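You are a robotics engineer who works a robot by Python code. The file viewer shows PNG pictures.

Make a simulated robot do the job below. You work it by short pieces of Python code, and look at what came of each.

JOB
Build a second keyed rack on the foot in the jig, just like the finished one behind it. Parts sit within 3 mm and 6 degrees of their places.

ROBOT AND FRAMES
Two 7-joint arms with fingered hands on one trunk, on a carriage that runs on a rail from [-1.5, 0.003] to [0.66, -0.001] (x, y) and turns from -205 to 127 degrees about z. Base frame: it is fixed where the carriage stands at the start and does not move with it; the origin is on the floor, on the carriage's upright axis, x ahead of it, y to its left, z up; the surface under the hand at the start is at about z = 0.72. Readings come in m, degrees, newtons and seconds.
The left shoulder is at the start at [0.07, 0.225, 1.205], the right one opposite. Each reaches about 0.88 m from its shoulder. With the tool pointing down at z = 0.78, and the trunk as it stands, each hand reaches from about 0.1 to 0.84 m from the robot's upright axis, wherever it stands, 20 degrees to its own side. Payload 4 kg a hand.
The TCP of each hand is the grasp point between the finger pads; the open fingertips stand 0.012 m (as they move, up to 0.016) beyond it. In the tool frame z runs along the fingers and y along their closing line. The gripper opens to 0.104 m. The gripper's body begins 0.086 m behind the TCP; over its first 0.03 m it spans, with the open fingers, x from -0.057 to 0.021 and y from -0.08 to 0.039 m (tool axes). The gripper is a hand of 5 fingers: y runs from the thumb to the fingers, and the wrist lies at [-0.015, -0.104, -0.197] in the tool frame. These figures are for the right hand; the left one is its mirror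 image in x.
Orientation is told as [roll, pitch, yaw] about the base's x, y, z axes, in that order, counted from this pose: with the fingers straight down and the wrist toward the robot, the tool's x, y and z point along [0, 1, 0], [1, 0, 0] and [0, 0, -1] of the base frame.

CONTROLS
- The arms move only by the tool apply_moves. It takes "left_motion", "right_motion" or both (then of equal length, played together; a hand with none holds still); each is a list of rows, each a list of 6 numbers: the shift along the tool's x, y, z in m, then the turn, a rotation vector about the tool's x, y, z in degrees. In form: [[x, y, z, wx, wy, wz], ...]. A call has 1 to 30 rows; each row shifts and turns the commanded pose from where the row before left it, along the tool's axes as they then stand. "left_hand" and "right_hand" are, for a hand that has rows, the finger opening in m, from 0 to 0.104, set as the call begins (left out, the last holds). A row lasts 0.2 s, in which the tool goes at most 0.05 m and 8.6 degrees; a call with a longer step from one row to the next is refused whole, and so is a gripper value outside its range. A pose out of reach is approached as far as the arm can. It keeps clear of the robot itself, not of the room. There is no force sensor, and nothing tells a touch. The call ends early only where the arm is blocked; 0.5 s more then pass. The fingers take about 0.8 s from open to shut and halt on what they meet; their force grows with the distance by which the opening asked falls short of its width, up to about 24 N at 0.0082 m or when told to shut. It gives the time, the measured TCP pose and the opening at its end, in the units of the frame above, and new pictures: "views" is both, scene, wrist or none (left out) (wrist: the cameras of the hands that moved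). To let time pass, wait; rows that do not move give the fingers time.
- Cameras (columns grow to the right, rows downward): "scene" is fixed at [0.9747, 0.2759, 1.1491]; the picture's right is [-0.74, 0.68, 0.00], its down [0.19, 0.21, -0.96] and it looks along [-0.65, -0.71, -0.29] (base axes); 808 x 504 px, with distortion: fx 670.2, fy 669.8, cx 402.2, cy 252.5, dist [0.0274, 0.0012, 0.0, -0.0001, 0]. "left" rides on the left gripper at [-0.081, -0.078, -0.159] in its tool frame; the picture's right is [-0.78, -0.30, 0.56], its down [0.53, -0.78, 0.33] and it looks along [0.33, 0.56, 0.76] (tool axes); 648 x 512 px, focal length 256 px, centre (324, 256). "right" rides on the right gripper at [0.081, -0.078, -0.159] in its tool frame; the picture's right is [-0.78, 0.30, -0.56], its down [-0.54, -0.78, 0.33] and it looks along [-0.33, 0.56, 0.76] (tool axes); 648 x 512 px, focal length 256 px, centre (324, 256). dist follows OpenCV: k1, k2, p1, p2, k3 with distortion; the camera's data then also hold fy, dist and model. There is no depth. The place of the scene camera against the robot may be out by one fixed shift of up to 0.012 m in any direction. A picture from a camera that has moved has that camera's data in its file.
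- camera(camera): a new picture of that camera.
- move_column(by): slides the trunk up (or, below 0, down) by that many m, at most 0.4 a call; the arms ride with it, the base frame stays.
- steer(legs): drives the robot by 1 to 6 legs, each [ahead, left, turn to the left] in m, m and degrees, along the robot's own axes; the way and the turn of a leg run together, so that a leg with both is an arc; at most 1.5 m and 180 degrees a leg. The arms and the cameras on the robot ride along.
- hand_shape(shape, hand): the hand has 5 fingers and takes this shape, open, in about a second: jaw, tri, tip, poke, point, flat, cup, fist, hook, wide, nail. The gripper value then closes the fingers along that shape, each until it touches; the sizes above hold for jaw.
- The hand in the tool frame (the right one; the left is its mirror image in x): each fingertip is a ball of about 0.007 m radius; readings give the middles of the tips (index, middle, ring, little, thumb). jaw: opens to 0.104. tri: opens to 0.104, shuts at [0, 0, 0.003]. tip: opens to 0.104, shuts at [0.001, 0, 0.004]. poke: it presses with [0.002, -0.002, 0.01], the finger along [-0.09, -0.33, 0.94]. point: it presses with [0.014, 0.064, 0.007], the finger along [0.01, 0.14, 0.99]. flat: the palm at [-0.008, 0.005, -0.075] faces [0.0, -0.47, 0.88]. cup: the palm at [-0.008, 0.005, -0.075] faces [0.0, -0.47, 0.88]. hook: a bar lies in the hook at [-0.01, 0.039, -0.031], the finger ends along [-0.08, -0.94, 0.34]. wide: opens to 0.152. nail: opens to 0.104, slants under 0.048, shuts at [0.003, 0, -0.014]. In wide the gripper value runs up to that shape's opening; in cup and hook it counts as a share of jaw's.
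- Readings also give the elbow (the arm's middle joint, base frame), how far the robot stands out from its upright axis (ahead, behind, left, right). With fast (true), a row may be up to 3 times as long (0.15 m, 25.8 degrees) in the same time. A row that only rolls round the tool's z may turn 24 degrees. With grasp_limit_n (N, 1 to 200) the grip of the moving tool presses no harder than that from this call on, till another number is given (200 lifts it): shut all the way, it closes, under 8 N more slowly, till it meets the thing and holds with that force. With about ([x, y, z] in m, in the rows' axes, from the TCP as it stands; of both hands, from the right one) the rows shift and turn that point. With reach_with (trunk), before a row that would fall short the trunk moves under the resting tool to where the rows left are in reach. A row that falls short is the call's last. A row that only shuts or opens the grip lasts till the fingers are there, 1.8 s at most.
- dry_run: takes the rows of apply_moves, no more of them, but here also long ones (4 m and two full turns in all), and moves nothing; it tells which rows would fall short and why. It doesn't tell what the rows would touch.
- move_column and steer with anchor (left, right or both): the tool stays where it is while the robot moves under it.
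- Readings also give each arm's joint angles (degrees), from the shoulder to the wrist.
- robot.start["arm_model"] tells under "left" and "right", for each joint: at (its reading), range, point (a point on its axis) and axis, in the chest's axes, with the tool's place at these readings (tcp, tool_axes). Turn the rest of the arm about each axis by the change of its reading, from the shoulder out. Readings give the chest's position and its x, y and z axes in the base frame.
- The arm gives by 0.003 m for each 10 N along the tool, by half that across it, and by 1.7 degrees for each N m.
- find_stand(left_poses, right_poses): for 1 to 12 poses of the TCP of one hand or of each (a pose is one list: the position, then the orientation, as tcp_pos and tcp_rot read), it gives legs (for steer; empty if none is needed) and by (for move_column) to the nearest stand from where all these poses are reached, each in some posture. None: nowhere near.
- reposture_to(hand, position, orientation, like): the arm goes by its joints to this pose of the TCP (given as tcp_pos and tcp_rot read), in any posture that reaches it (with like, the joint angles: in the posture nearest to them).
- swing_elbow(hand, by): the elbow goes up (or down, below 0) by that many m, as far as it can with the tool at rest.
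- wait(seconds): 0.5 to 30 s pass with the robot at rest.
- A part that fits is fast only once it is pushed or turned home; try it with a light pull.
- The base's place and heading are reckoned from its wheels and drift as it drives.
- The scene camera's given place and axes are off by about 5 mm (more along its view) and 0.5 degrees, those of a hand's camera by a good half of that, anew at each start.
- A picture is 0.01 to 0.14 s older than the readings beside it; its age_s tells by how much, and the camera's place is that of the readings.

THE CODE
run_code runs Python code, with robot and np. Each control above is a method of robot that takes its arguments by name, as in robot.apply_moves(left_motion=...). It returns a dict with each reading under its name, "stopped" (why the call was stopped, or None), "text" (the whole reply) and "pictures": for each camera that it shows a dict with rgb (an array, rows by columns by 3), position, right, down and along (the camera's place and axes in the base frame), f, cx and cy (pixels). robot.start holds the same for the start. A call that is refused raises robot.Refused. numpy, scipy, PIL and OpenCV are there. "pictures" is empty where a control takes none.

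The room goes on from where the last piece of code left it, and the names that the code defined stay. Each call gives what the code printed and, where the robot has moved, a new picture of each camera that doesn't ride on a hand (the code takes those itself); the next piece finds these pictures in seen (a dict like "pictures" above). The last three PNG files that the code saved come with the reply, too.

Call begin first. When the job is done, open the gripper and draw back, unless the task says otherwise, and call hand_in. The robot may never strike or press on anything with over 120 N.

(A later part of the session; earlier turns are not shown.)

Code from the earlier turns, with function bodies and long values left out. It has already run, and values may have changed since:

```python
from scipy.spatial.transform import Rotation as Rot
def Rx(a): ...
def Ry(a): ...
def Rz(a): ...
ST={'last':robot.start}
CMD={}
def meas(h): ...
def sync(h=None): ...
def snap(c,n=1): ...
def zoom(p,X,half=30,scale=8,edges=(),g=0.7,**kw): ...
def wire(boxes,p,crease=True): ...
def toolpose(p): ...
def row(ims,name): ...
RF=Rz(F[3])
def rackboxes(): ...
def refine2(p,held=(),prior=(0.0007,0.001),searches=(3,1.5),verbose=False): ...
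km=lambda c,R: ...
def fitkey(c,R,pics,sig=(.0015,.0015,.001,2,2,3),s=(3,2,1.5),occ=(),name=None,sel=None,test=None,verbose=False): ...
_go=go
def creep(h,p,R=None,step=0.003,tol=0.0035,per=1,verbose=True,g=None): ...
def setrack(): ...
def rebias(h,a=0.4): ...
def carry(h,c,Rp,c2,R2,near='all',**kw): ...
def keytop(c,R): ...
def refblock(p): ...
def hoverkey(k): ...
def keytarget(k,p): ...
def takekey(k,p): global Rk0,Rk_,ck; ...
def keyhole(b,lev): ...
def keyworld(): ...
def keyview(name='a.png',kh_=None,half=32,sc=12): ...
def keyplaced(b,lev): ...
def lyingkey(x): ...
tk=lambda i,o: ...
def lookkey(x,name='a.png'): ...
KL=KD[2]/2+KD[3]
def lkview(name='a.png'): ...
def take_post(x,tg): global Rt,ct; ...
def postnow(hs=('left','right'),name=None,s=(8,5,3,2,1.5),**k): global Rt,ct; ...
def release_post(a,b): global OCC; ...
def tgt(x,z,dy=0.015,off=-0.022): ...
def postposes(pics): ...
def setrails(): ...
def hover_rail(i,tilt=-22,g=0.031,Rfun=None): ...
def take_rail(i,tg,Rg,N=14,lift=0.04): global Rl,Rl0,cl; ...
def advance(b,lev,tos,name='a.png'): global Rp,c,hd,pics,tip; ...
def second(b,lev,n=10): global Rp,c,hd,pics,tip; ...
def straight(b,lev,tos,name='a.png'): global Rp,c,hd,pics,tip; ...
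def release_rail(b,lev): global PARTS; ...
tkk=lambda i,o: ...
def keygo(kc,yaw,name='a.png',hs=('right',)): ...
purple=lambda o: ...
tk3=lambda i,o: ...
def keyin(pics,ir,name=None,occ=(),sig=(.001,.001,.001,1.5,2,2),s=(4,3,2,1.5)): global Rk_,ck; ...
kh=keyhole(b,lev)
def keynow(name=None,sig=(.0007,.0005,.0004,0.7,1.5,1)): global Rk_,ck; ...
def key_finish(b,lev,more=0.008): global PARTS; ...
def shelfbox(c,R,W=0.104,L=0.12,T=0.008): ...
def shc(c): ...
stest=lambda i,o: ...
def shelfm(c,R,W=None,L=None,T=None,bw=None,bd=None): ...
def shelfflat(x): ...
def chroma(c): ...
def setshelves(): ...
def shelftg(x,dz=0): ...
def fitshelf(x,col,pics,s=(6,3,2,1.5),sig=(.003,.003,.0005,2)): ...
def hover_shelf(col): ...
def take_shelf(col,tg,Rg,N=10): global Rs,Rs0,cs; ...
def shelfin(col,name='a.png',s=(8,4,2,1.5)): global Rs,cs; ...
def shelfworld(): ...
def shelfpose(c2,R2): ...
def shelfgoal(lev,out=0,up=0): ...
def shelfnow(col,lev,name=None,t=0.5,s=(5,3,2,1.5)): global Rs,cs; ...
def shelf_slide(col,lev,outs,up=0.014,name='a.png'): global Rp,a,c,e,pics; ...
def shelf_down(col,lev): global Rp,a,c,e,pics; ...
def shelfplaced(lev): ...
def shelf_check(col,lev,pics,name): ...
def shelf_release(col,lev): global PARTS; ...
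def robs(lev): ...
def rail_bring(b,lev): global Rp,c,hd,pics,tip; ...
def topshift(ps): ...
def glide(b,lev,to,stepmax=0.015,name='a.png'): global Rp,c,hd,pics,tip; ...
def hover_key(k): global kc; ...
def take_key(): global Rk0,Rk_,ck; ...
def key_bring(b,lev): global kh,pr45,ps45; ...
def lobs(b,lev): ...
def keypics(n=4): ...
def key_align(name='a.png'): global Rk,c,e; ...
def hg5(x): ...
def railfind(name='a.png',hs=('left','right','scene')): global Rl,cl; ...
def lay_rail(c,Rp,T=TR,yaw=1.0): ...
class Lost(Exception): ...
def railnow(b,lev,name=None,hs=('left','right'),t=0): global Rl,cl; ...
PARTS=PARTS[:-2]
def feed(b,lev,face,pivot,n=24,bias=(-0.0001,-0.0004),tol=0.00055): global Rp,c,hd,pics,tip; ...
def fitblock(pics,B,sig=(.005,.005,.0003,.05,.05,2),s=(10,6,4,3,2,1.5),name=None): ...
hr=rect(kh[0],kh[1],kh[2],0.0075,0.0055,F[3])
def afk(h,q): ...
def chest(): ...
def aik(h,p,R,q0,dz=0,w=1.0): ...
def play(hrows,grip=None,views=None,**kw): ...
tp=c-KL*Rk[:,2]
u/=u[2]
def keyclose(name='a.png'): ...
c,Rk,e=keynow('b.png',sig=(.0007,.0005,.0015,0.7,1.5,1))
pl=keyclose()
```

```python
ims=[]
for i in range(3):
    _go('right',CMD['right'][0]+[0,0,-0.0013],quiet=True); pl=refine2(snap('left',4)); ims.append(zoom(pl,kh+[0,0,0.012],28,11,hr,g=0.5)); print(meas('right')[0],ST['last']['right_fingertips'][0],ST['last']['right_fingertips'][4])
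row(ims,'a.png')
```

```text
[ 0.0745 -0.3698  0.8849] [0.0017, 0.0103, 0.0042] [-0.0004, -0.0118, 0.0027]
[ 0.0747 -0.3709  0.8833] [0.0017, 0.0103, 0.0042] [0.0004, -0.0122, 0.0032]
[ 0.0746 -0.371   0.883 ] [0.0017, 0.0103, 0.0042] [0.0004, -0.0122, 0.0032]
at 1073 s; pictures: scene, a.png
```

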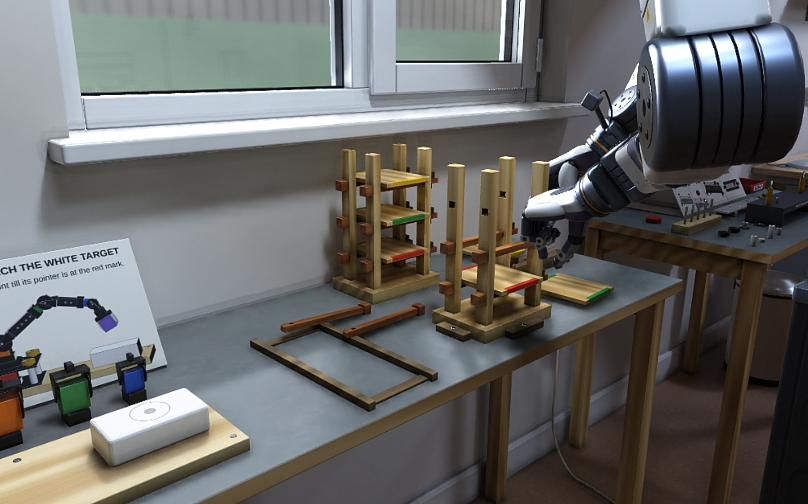

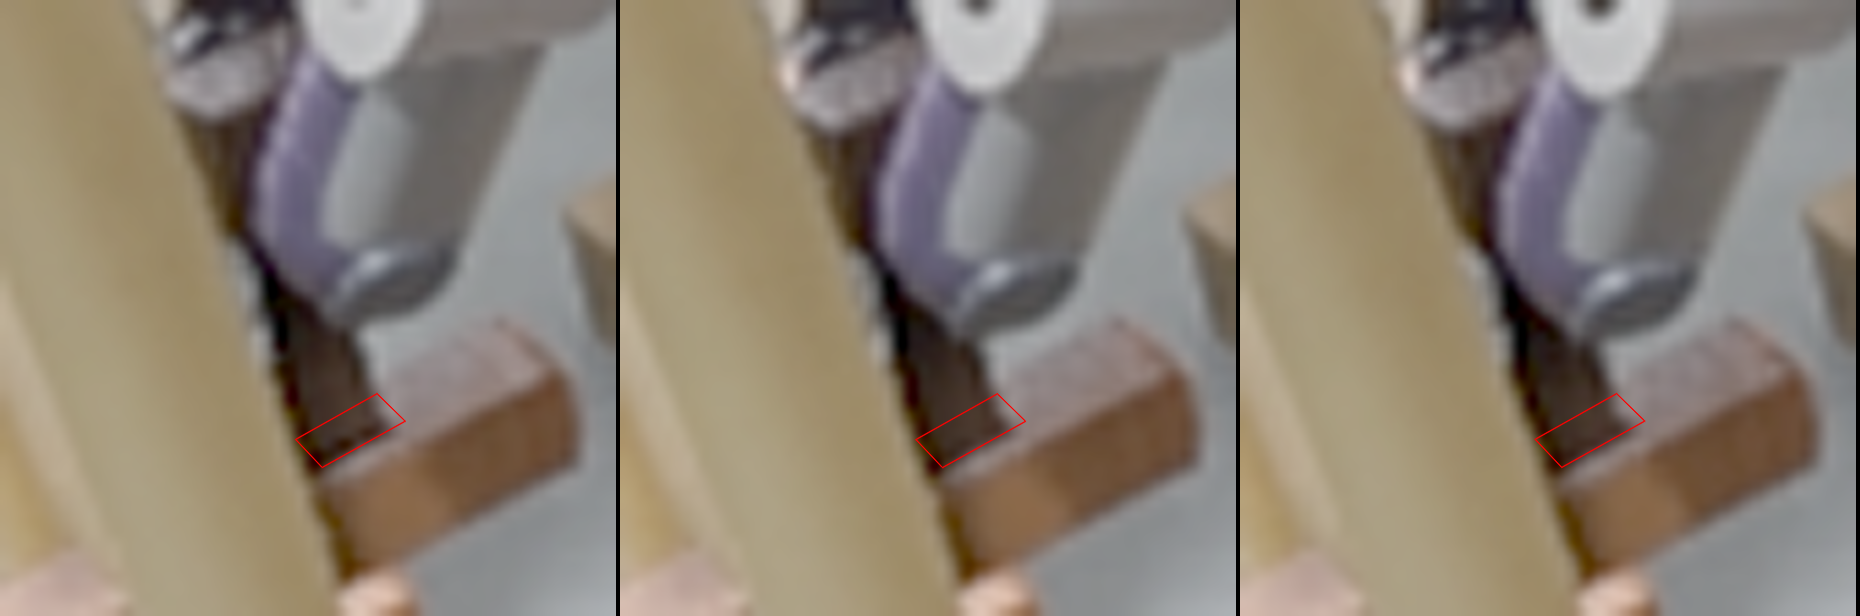

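```python
ims=[]
for i in range(3):
    _go('right',CMD['right'][0]+[0,0.0001,-0.0012],quiet=True); pl=refine2(snap('left',4)); ims.append(zoom(pl,kh+[0,0,0.012],28,11,hr,g=0.5)); ft=ST['last']['right_fingertips']; print(CMD['right'][0],meas('right')[0],ft[0],ft[4])
    if ft[0][1]-ft[4][1]<0.0205: break
row(ims,'a.png')
```

```text
[ 0.0749 -0.3703  0.8814] [ 0.0746 -0.3695  0.8806] [0.0005, 0.0083, 0.0051] [0.0015, -0.0097, 0.0033]
at 1074 s; pictures: scene, a.png
```

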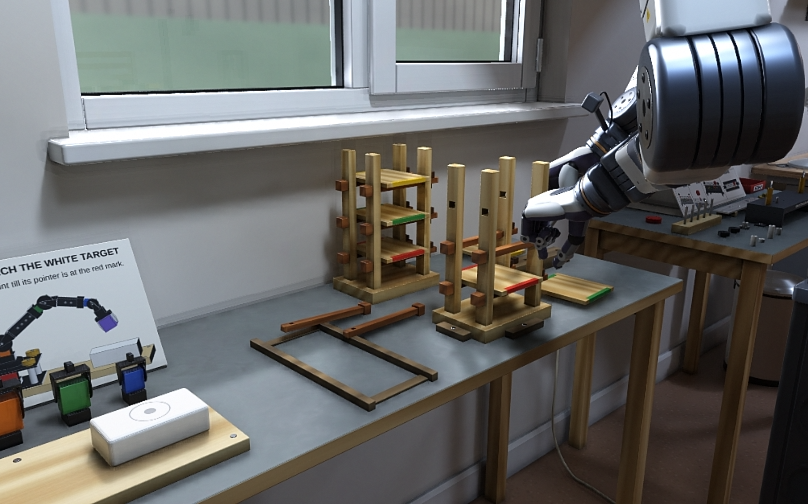

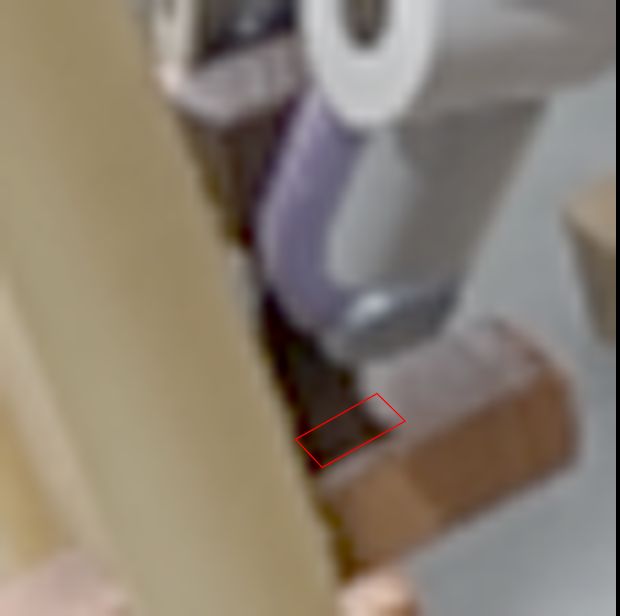

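```python
pl=refine2(snap('left',12)); pr=refine2(snap('right',6))
row([zoom(pl,kh+[0,0,0.003],14,22,hr,g=0.35),zoom(pl,kh+[0,0,0.003],14,22,g=0.35),zoom(pr,kh+[0,0,0.02],28,11,g=0.4)],'a.png')
print(pl['position']-kh)
```

```text
[0.0546 0.2093 0.1485]
at 1074 s; pictures: a.png
```

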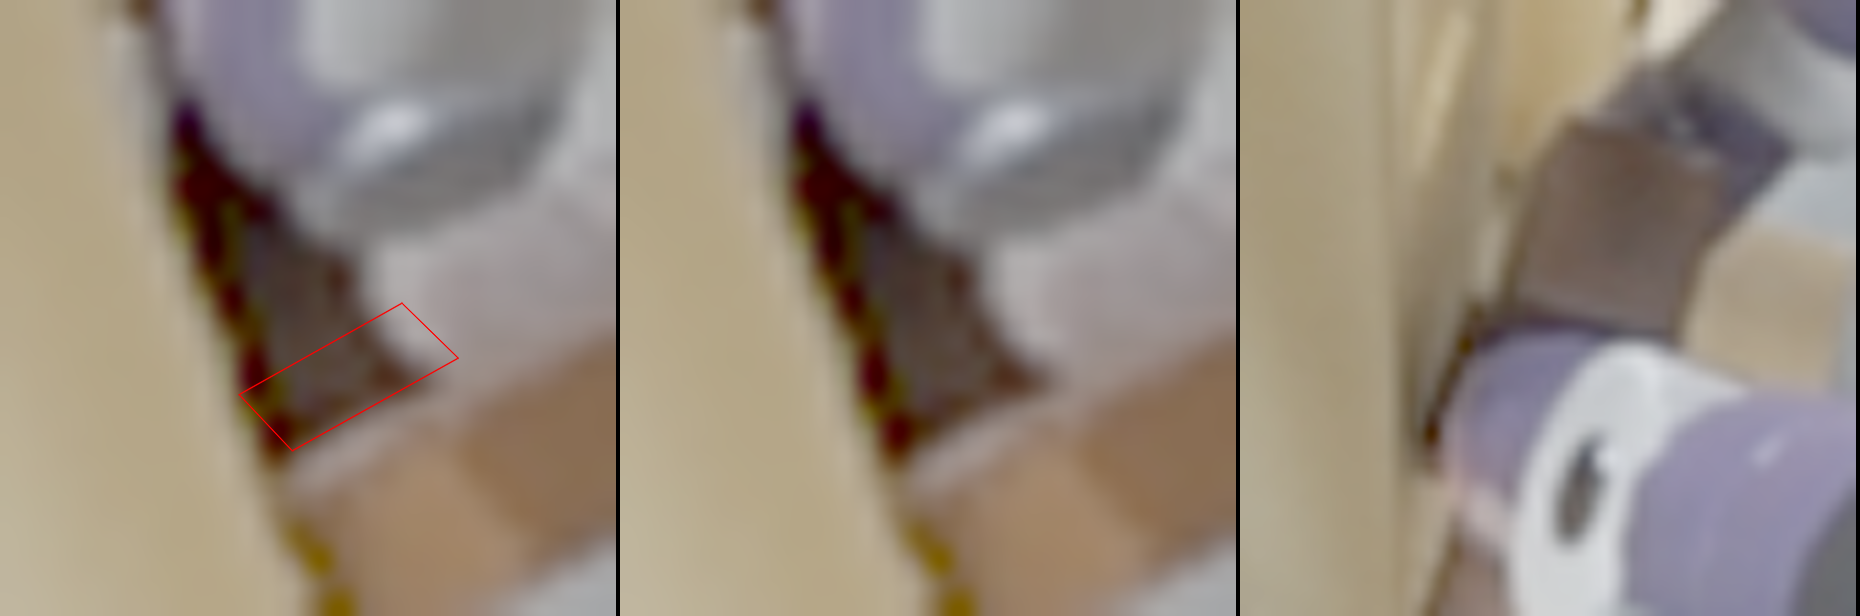

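```python
def circles(h,dz,n=6,r=0.0006,per=6,ph=0):
    p0,R=CMD[h]; pts=[p0+[r*np.cos(ph+2*np.pi*i/per),r*np.sin(ph+2*np.pi*i/per),dz*i/n] for i in range(1,n)]+[p0+[0,0,dz]]
    rows=[]; p=p0
    for q in pts: rows.append(list(R.T@(q-p))+[0,0,0]); p=q
    r_=play({h:rows}); CMD[h]=(p,R)
    if r_['stopped']: print('STOPPED',r_['stopped']); sync(h)
def keystate():
    ft=np.array(ST['last']['right_fingertips']); t,R=meas('right'); W=t+ft[[0,4]]@R.T-kh
    print('cmd',np.round((CMD['right'][0]-kh)*1000,1),'pinch mid',np.round(W.mean(0)*1000,1),'gap',round((ft[0,1]-ft[4,1])*1000,1)); return ft[0,1]-ft[4,1]
keystate()
_go('right',CMD['right'][0]+[0,0,0.004],step=0.0015,quiet=True); keystate()
_go('right',CMD['right'][0]+[-0.0002,0.0009,0],quiet=True); keystate()
pl=refine2(snap('left',12))
row([zoom(pl,kh+[0,0,0.003],14,22,hr,g=0.35),zoom(pl,kh+[0,0,0.003],14,22,g=0.35),zoom(pl,kh+[0,0,0.012],28,11,g=0.5)],'a.png')
```

```text
cmd [-7.3 -5.1 22. ] pinch mid [-4.6 -3.3 18. ] gap 18.0
cmd [-7.3 -5.1 26. ] pinch mid [-5.4 -4.  22.8] gap 19.7
cmd [-7.5 -4.2 26. ] pinch mid [-4.1 -2.  22.2] gap 18.9
at 1075 s; pictures: scene, a.png
```

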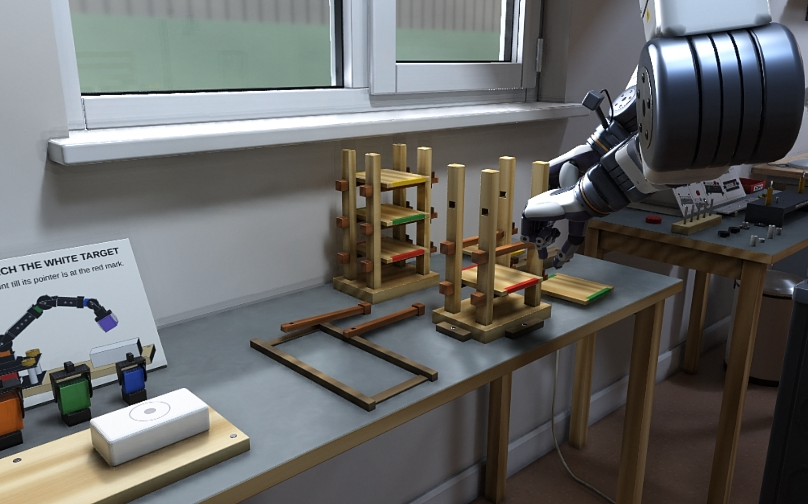

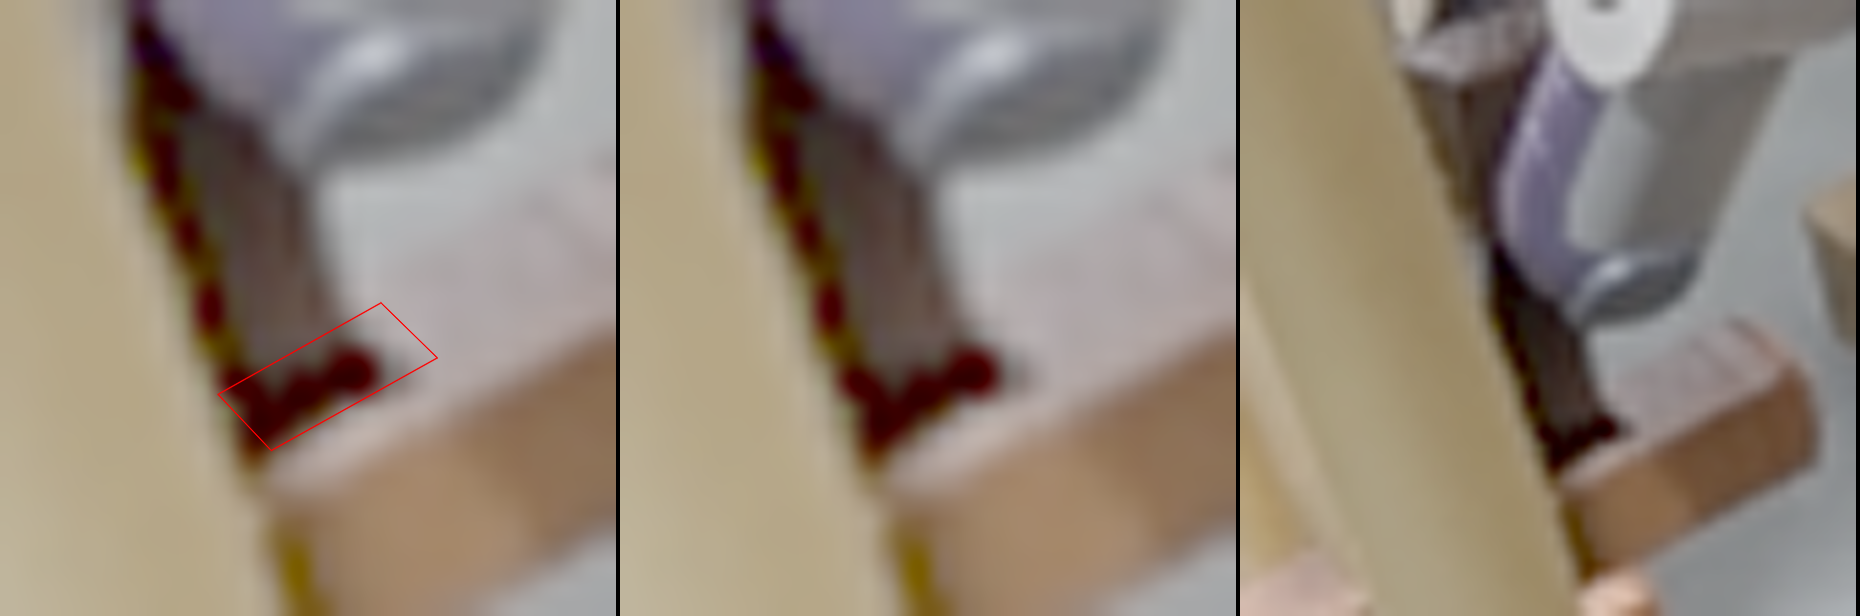

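```python
pr=refine2(snap('right',8)); t,R=toolpose(pr)
c0=kh+[0.001,0,KL+0.002]
occ2=[(q[0],q[1],q[2]+0.001) for q in rackboxes()]+[(q[0],q[1],q[2]+0.0003) for q in PARTS]
c,Rk,n=fitkey(c0,RF,[pr,pl],sig=(.0015,.0015,.0015,3,3,6),s=(4,3,2,1.5),test=tk3,occ=occ2)
print(n,(c-kh)*1000,(c-KL*Rk[:,2]-kh)*1000,np.round(Rot.from_matrix(Rk@RF.T).as_rotvec(degrees=True),1),R.T@(c-t)*1000)
row([zoom(pr,kh+[0,0,0.024],22,14,g=0.45),zoom(pr,kh+[0,0,0.024],22,14,wire(km(c,Rk)[0],pr),g=0.45),zoom(pl,kh+[0,0,0.014],22,14,wire(km(c,Rk)[0],pl),g=0.45)],'a.png')
```

```text
[9, 8] [-0.4212 -0.9378 25.5379] [ 1.241  -0.858  -0.6092] [ 0.3 -3.6 -5.3] [ 5.8901 -2.1841  2.5536]
at 1075 s; pictures: a.png
```

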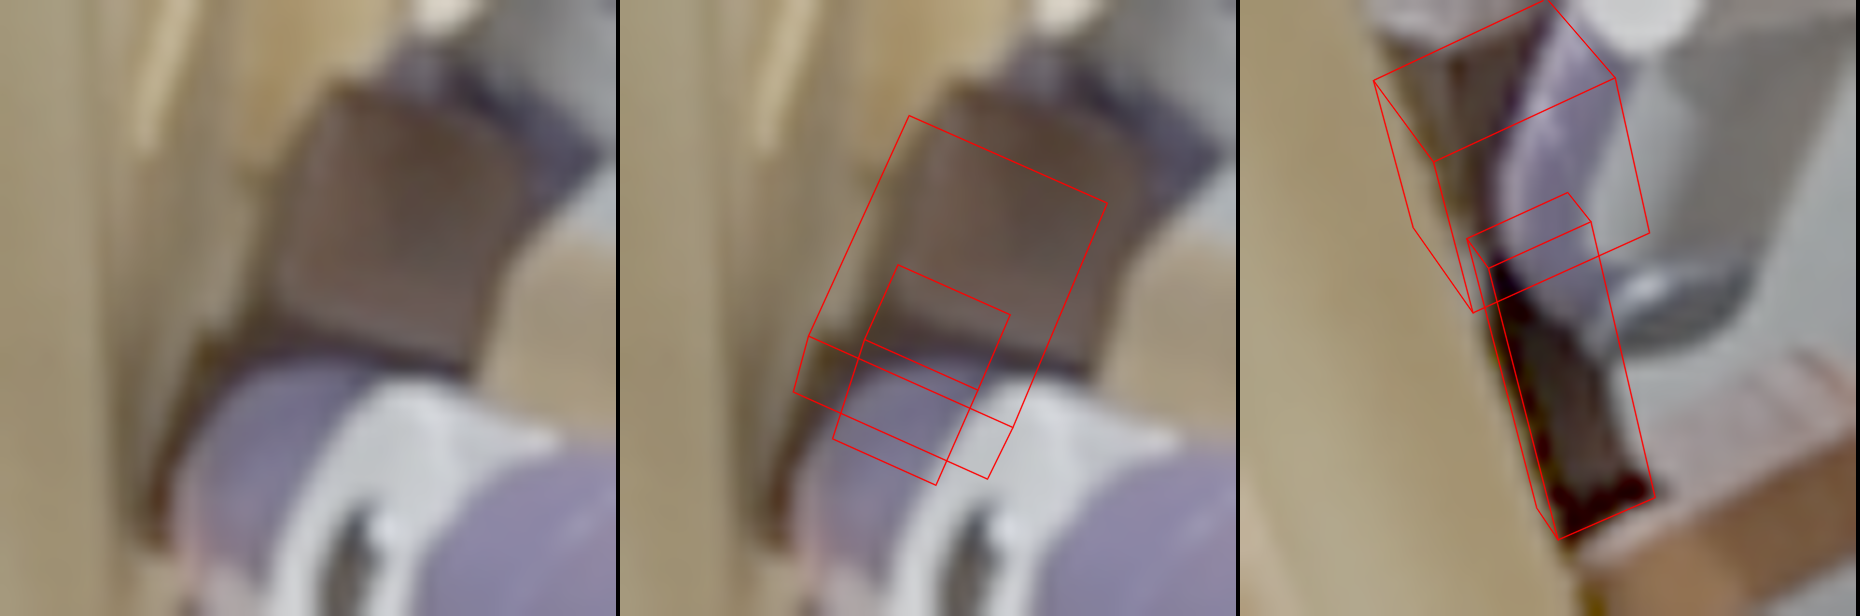

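```python
_go('right',CMD['right'][0]+[-0.016,0,0.001],step=0.003,quiet=True); keystate()
pr=refine2(snap('right',6)); pl=refine2(snap('left',6)); t,R=toolpose(pr)
c0=kh+[-0.017,-0.001,KL+0.005]
c,Rk,n=fitkey(c0,Ry(-7)@RF,[pr,pl],sig=(.002,.002,.002,5,5,8),s=(5,4,3,2,1.5),test=tk3,occ=occ2)
print(n,(c-kh)*1000,(c-KL*Rk[:,2]-kh)*1000,np.round(Rot.from_matrix(Rk@RF.T).as_rotvec(degrees=True),1),R.T@(c-t)*1000)
row([zoom(pr,c,22,10,g=0.45),zoom(pr,c,22,10,wire(km(c,Rk)[0],pr),g=0.45),zoom(pl,c-[0,0,0.01],22,10,g=0.45),zoom(pl,c-[0,0,0.01],22,10,wire(km(c,Rk)[0],pl),g=0.45)],'a.png')
```

```text
cmd [-23.5  -4.2  27. ] pinch mid [-20.1  -0.1  22.6] gap 20.1
[14, 20] [-17.5716  -2.6296  28.2612] [-12.5608   0.2299   2.7043] [  5.8 -11.3   4.7] [5.7081 0.086  0.2936]
at 1077 s; pictures: scene, a.png
```

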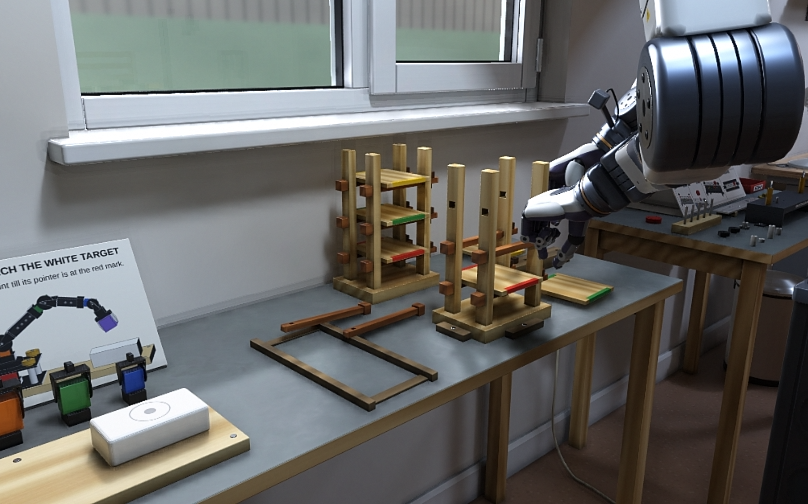

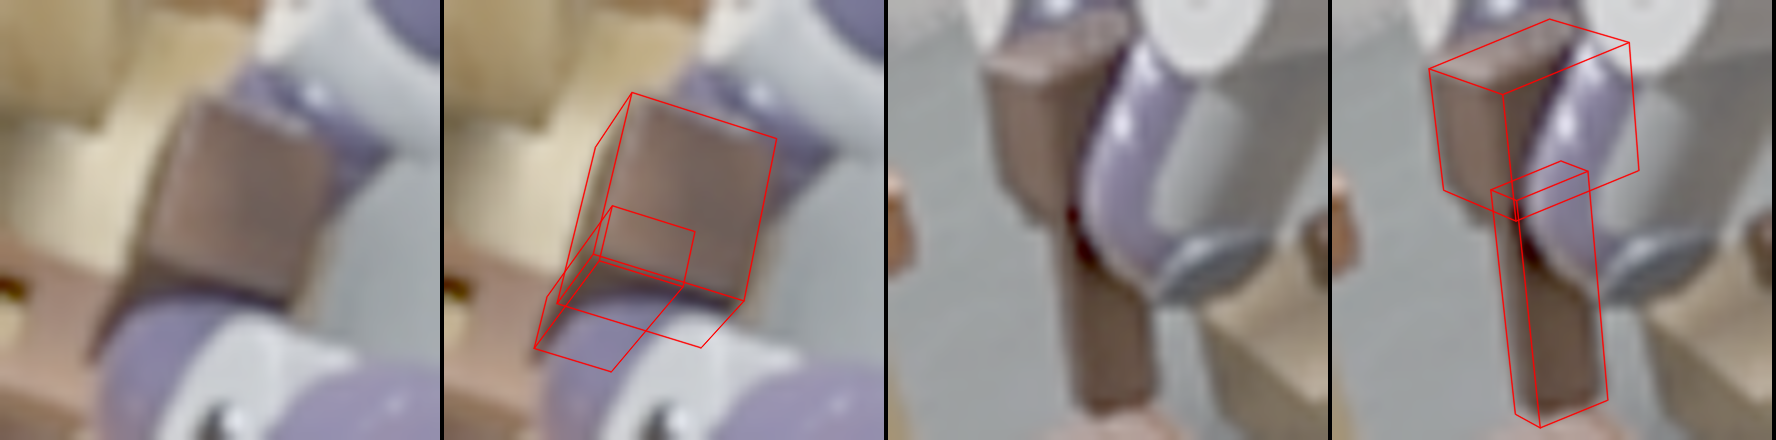

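```python
ck,Rk_=R.T@(c-t),R.T@Rk
def keyfit2(name='a.png',sig=(.001,.001,.001,3,3,5),s=(3,2,1.5),keep=True):
    global ck,Rk_,pr,pl
    pr=refine2(snap('right',6)); pl=refine2(snap('left',6)); t,R=toolpose(pr)
    c,Rk,n=fitkey(t+R@ck,R@Rk_,[pr,pl],sig=sig,s=s,test=tk3,occ=occ2); e=c-KL*Rk[:,2]-kh
    print(n,'head',np.round((c-kh)*1000,1),'tip',np.round(e*1000,1),'rot',np.round(Rot.from_matrix(Rk@RF.T).as_rotvec(degrees=True),1),'in hand',np.round(R.T@(c-t)*1000,1))
    if keep: ck,Rk_=R.T@(c-t),R.T@Rk
    m=c-0.012*Rk[:,2]
    row([zoom(pr,m,21,11,g=0.45),zoom(pr,m,21,11,wire(km(c,Rk)[0],pr)+hr,g=0.45),zoom(pl,m,21,11,g=0.45),zoom(pl,m,21,11,wire(km(c,Rk)[0],pl)+hr,g=0.45)],name)
    return c,Rk,e
R2=Rx(2.5)@Ry(-8)@Rz(2)@RF if 'Rx' in globals() else Rot.from_euler('x',2.5,degrees=True).as_matrix()@Ry(-8)@Rz(2)@RF
carry('right',c,Rk,kh+[-0.013,0,0.005]+KL*R2[:,2],R2,step=0.003,astep=1.5,quiet=True)
c,Rk,e=keyfit2(); keystate(); print(ST['last']['right_joint angles'],ST['last']['right_tcp_rot'])
```

```text
[14, 18] head [-16.3  -0.4  31.9] tip [-12.7   1.6   6. ] rot [ 4.1 -8.   2.8] in hand [ 6.6 -0.4 -0.7]
cmd [-22.7  -2.4  30. ] pinch mid [-19.7  -0.4  25.1] gap 21.3
[58.4, 41.4, -127.8, 111.7, 161.1, 52.0, -34.1] [26.0, 2.2, -94.5]
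at 1078 s; pictures: scene, a.png
```

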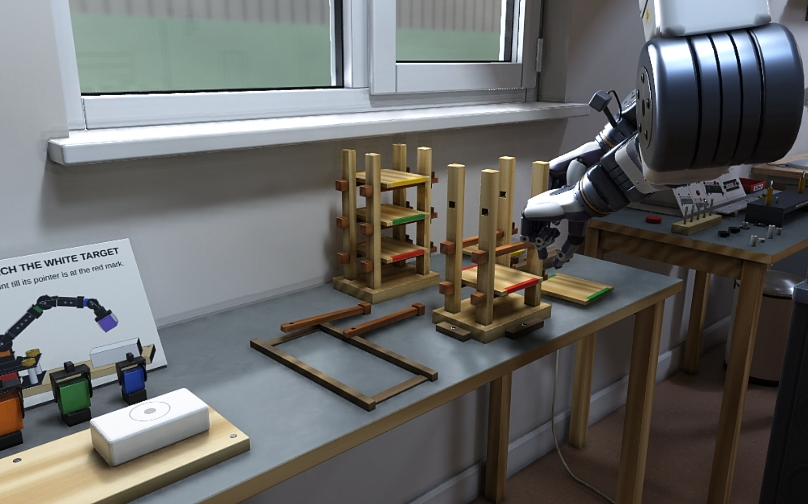

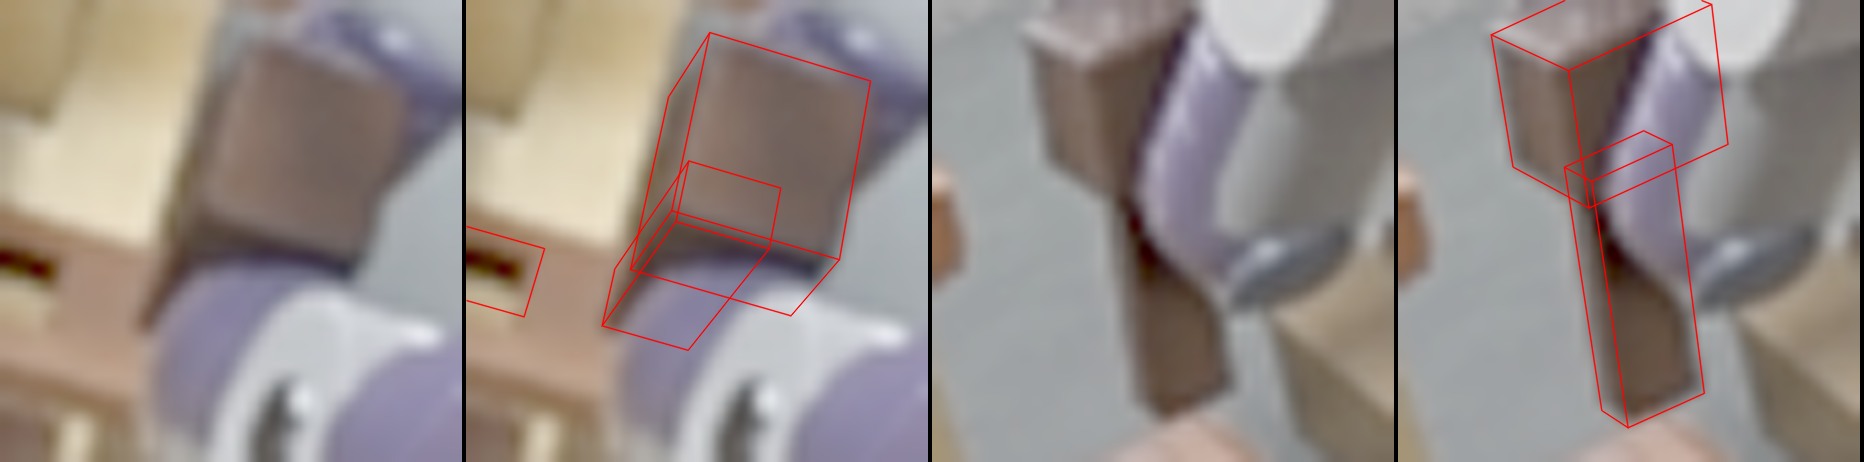

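```python
_go('right',CMD['right'][0]+np.array([0.0003,0.0003,0.003])-e,step=0.004,quiet=True)
c,Rk,e=keyfit2(sig=(.0005,.0005,.0005,1,1,2)); keystate()
```

```text
[14, 10] head [-2.8 -1.9 28.6] tip [ 1.  -0.1  2.8] rot [ 3.8 -8.5  1.2] in hand [ 6.9 -0.3 -0.4]
cmd [-9.7 -3.7 27. ] pinch mid [-5.4 -2.  21.9] gap 21.3
at 1079 s; pictures: scene, a.png
```

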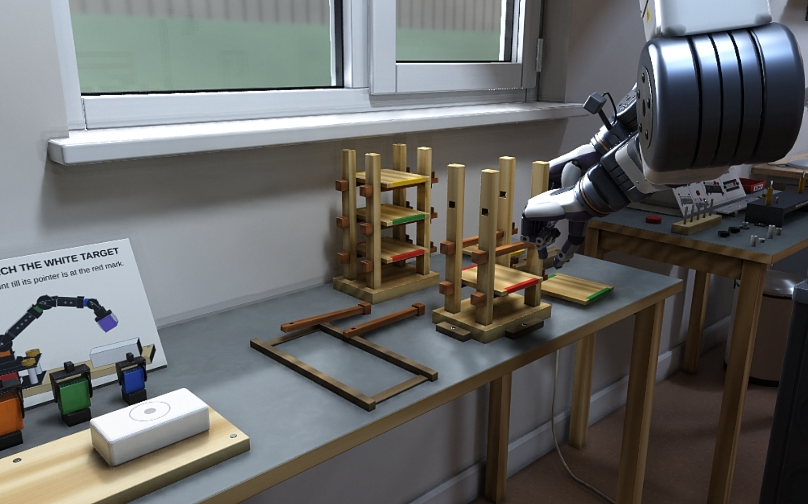

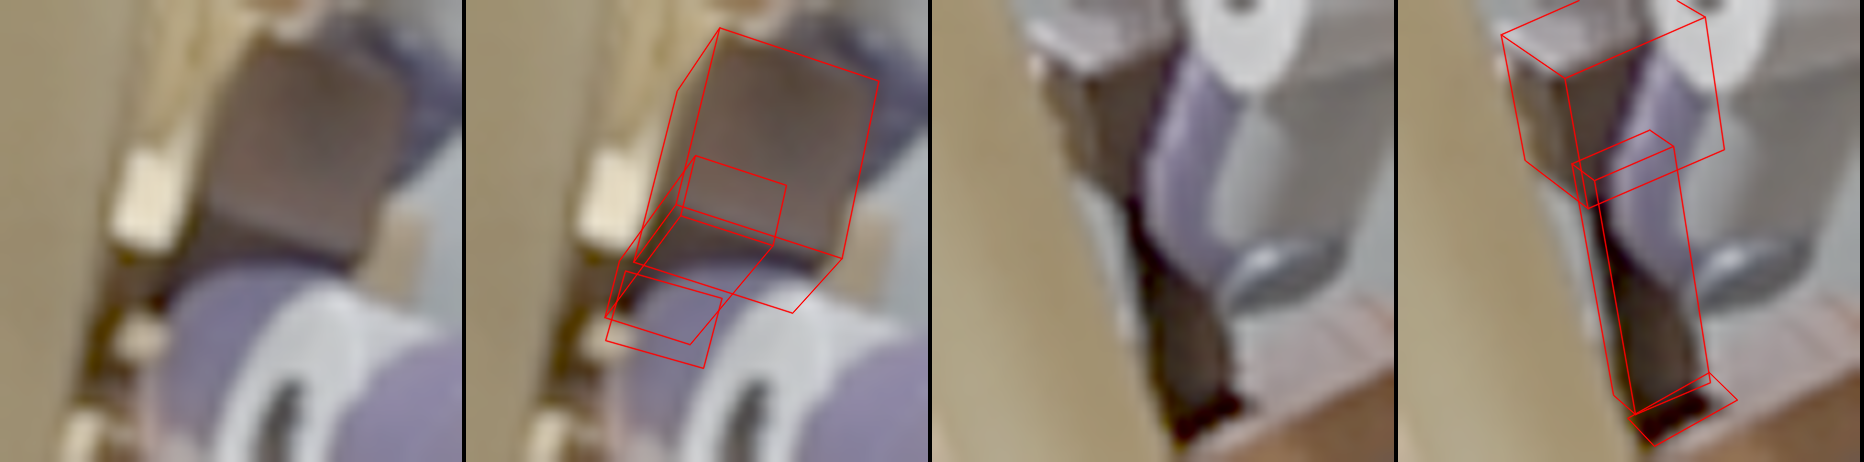

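```python
_go('right',CMD['right'][0]+[-0.0004,0.0004,-0.0026],step=0.001,quiet=True); keystate()
c,Rk,e=keyfit2('b.png',sig=(.0005,.0005,.0007,1,1,2))
p0=CMD['right'][0].copy()
_go('right',p0+[-0.0005,-0.0003,-0.0007],n=2,quiet=True); circles('right',-0.0009,r=0.0006); keystate()
c,Rk,e=keyfit2('a.png',sig=(.0005,.0005,.001,1.5,2,2),keep=False)
```

```text
cmd [-10.1  -3.3  24.4] pinch mid [-8.  -0.4 20.6] gap 21.3
[14, 10] head [-2.8 -2.8 27.8] tip [ 1.2 -1.   1.9] rot [ 4.  -8.9 -0.1] in hand [ 7.1 -0.2 -0.4]
cmd [-10.6  -3.6  22.8] pinch mid [-7.7 -1.4 19.2] gap 21.3
[13, 8] head [-2.3 -2.6 25.4] tip [ 1.7 -0.8 -0.5] rot [ 4.  -8.7 -1. ] in hand [ 8.  -0.1 -0.4]
at 1082 s; pictures: scene, b.png, a.png
```

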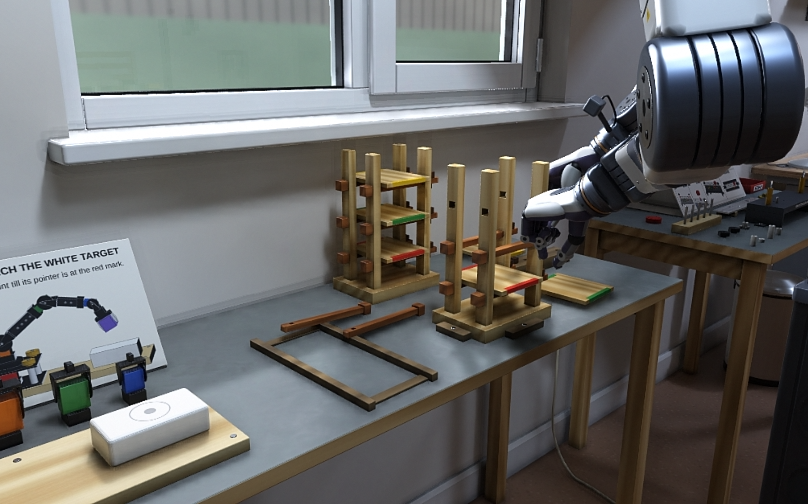

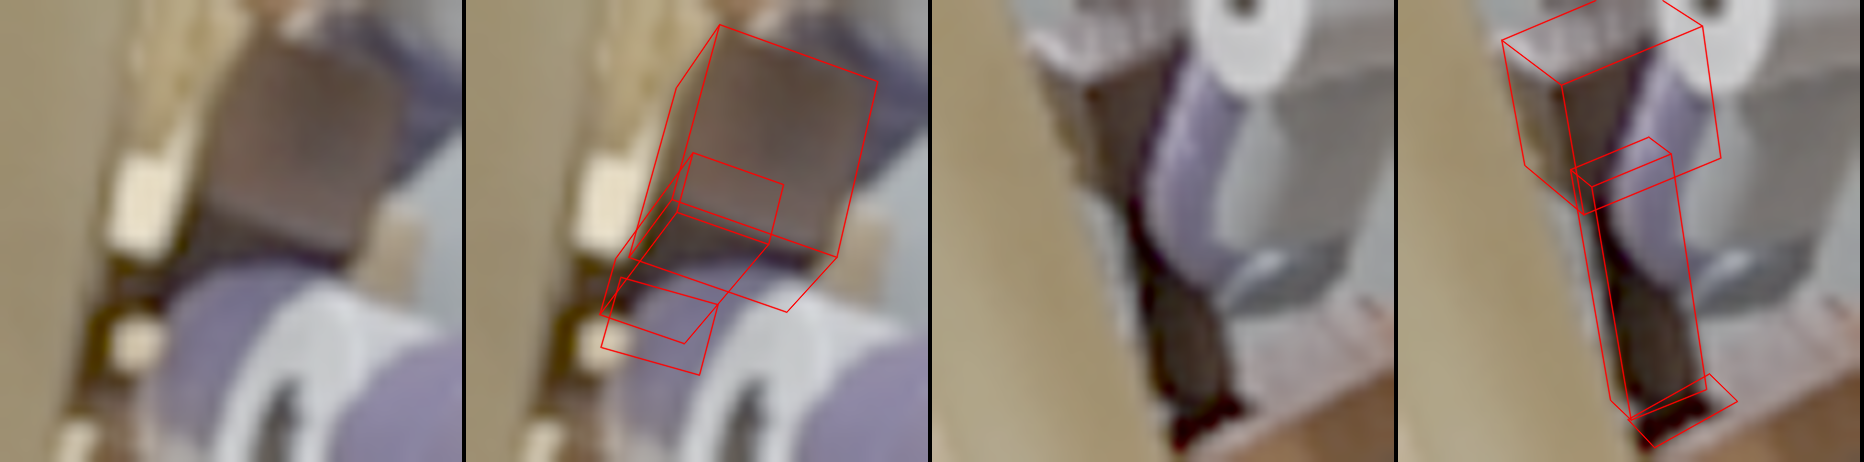

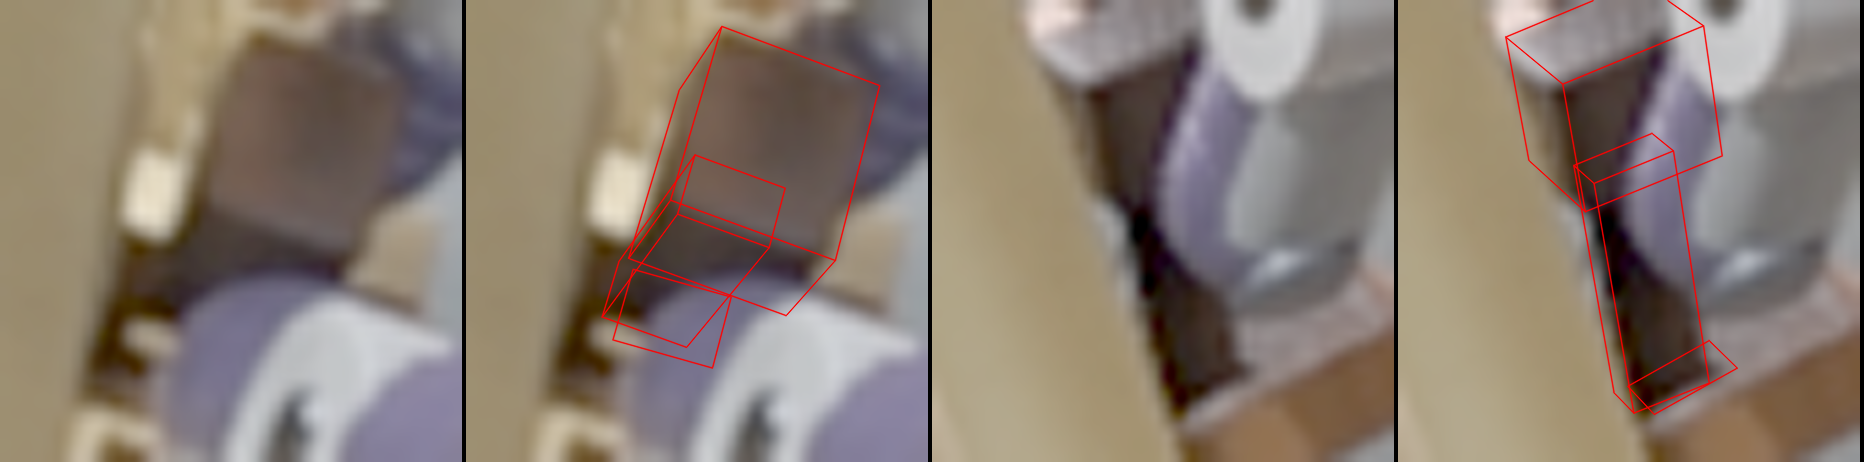

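```python
def steps(h,ds):
    p,R=CMD[h]; ds=np.array(ds,float)/1000; r_=play({h:[list(R.T@d)+[0,0,0] for d in ds]}); CMD[h]=(p+ds.sum(0),R)
    if r_['stopped']: print('STOPPED',r_['stopped']); sync(h)
ck=ck+[0.0009,0,0]
steps('right',[(-1.6,0.8,0.6),(0,0,0),(0,0,-0.8),(-0.2,0.2,-0.7),(0.3,-0.2,-0.7)]); keystate()
c,Rk,e=keyfit2('a.png',sig=(.0007,.0005,.001,1.5,2,2),keep=False)
```

```text
cmd [-12.1  -2.8  21.2] pinch mid [-8.4  0.9 17. ] gap 21.3
[13, 15] head [-3.6 -1.2 24.8] tip [ 0.3  0.6 -1.1] rot [ 4.1 -8.4 -1.1] in hand [ 8.5  0.1 -0.1]
at 1084 s; pictures: scene, a.png
```

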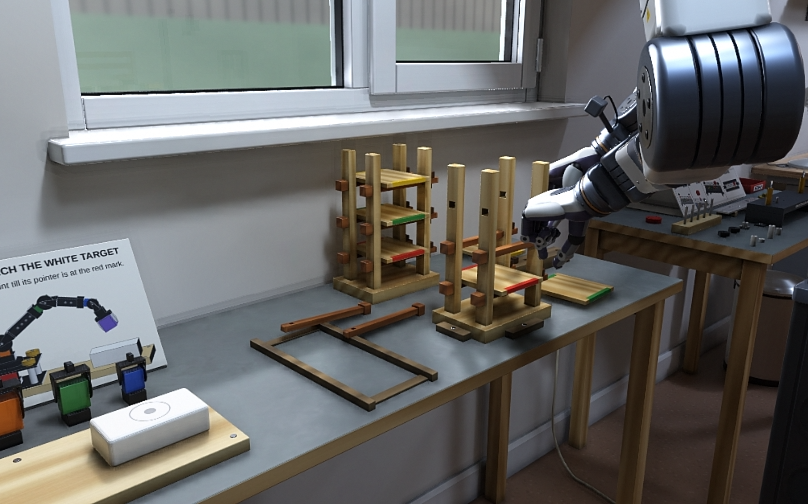

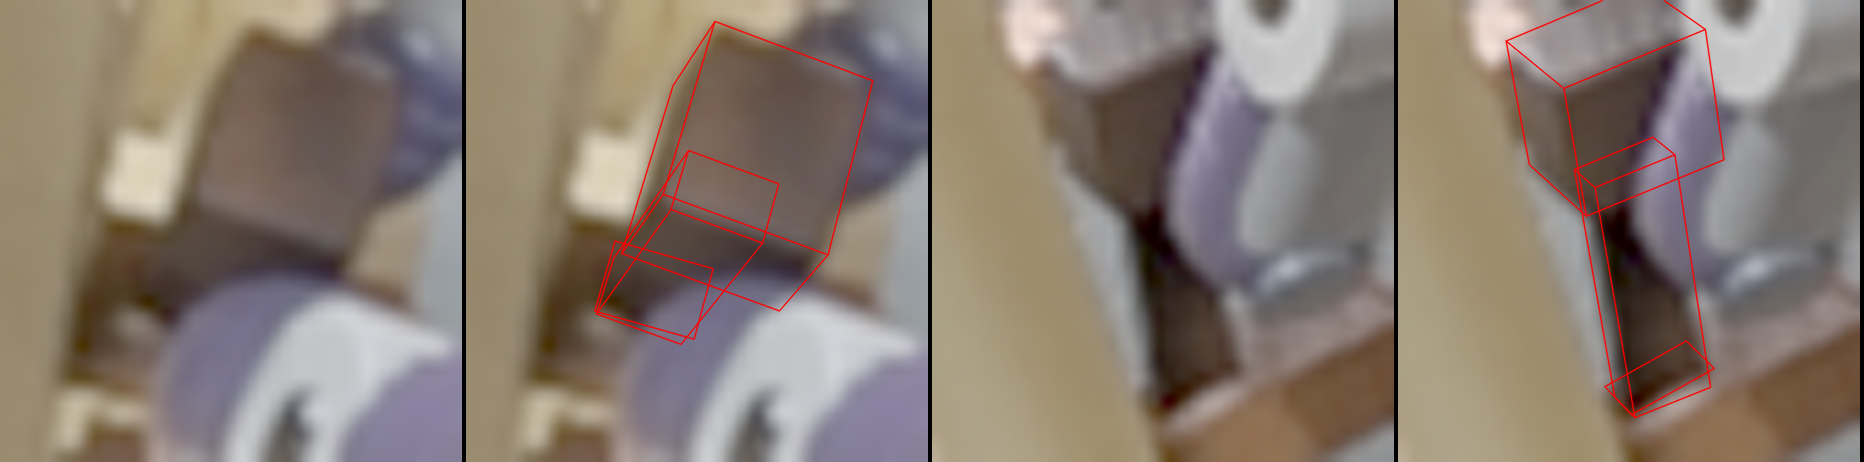

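```python
steps('right',[(0.5,0,-1.0),(0.8,0.1,-1.2),(0.8,0.2,-1.3)]); keystate()
c,Rk,e=keyfit2('a.png',sig=(.001,.0005,.001,1.5,3,2),keep=False)
```

```text
cmd [-10.   -2.5  17.7] pinch mid [-5.9 -0.8 15. ] gap 21.3
[10, 6] head [-1.1 -0.9 22.9] tip [ 2.5  0.9 -3. ] rot [ 4.  -7.9 -0.8] in hand [ 9.2 -0.3 -1.1]
at 1084 s; pictures: scene, a.png
```

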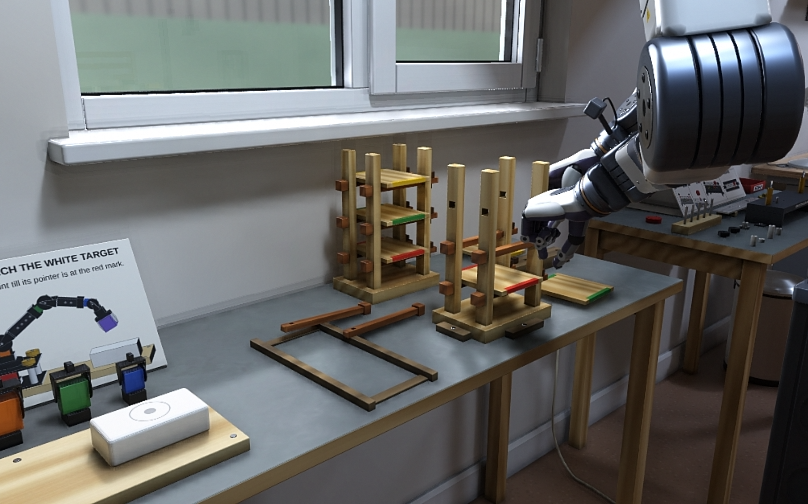

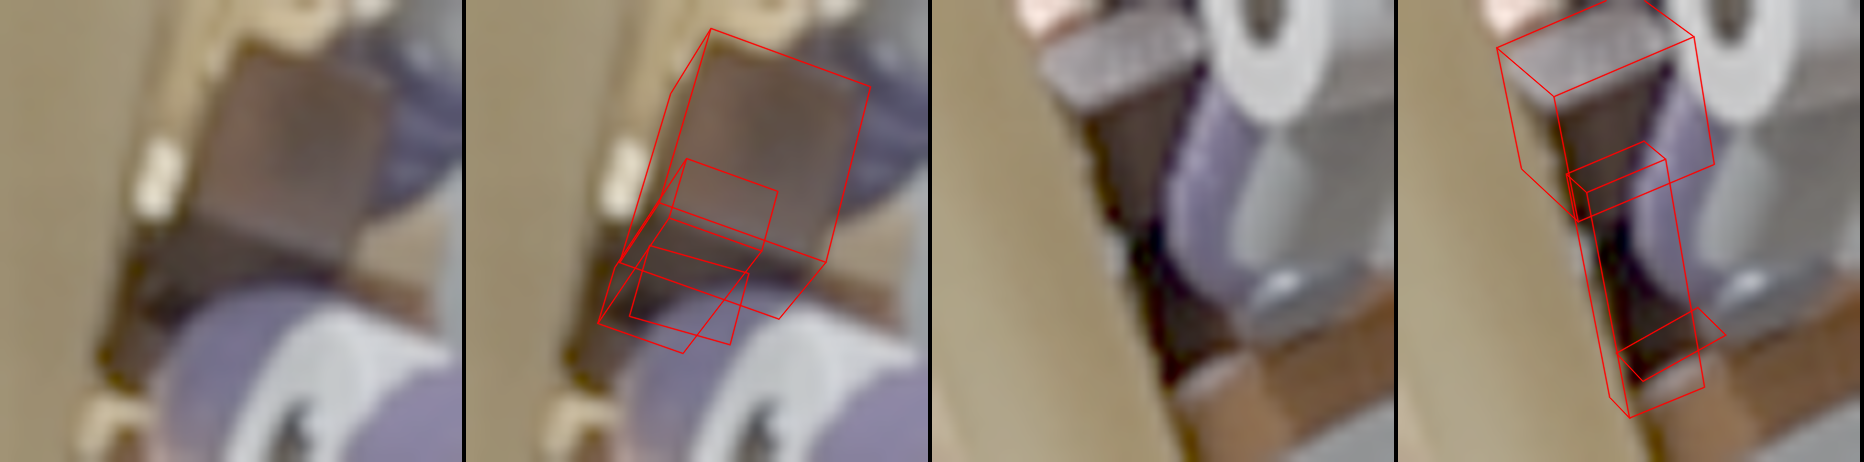

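```python
steps('right',[(0,0.1,-1.2),(0,0.2,-1.3),(0,0.2,-1.3)]); keystate()
ck=ck+[0.0008,0,-0.0005]
c,Rk,e=keyfit2('a.png',sig=(.001,.0005,.001,1.5,3,2),keep=False); print(topshift(snap('scene',3)))
```

```text
cmd [-10.   -2.   13.9] pinch mid [-6.6  1.1 11. ] gap 21.3
[10, 3] head [-0.7 -0.3 19.1] tip [ 3.8  1.4 -6.6] rot [ 3.9 -9.9  0.6] in hand [ 9.6 -0.3 -1. ]
(-0.27, 83)
at 1085 s; pictures: scene, a.png
```

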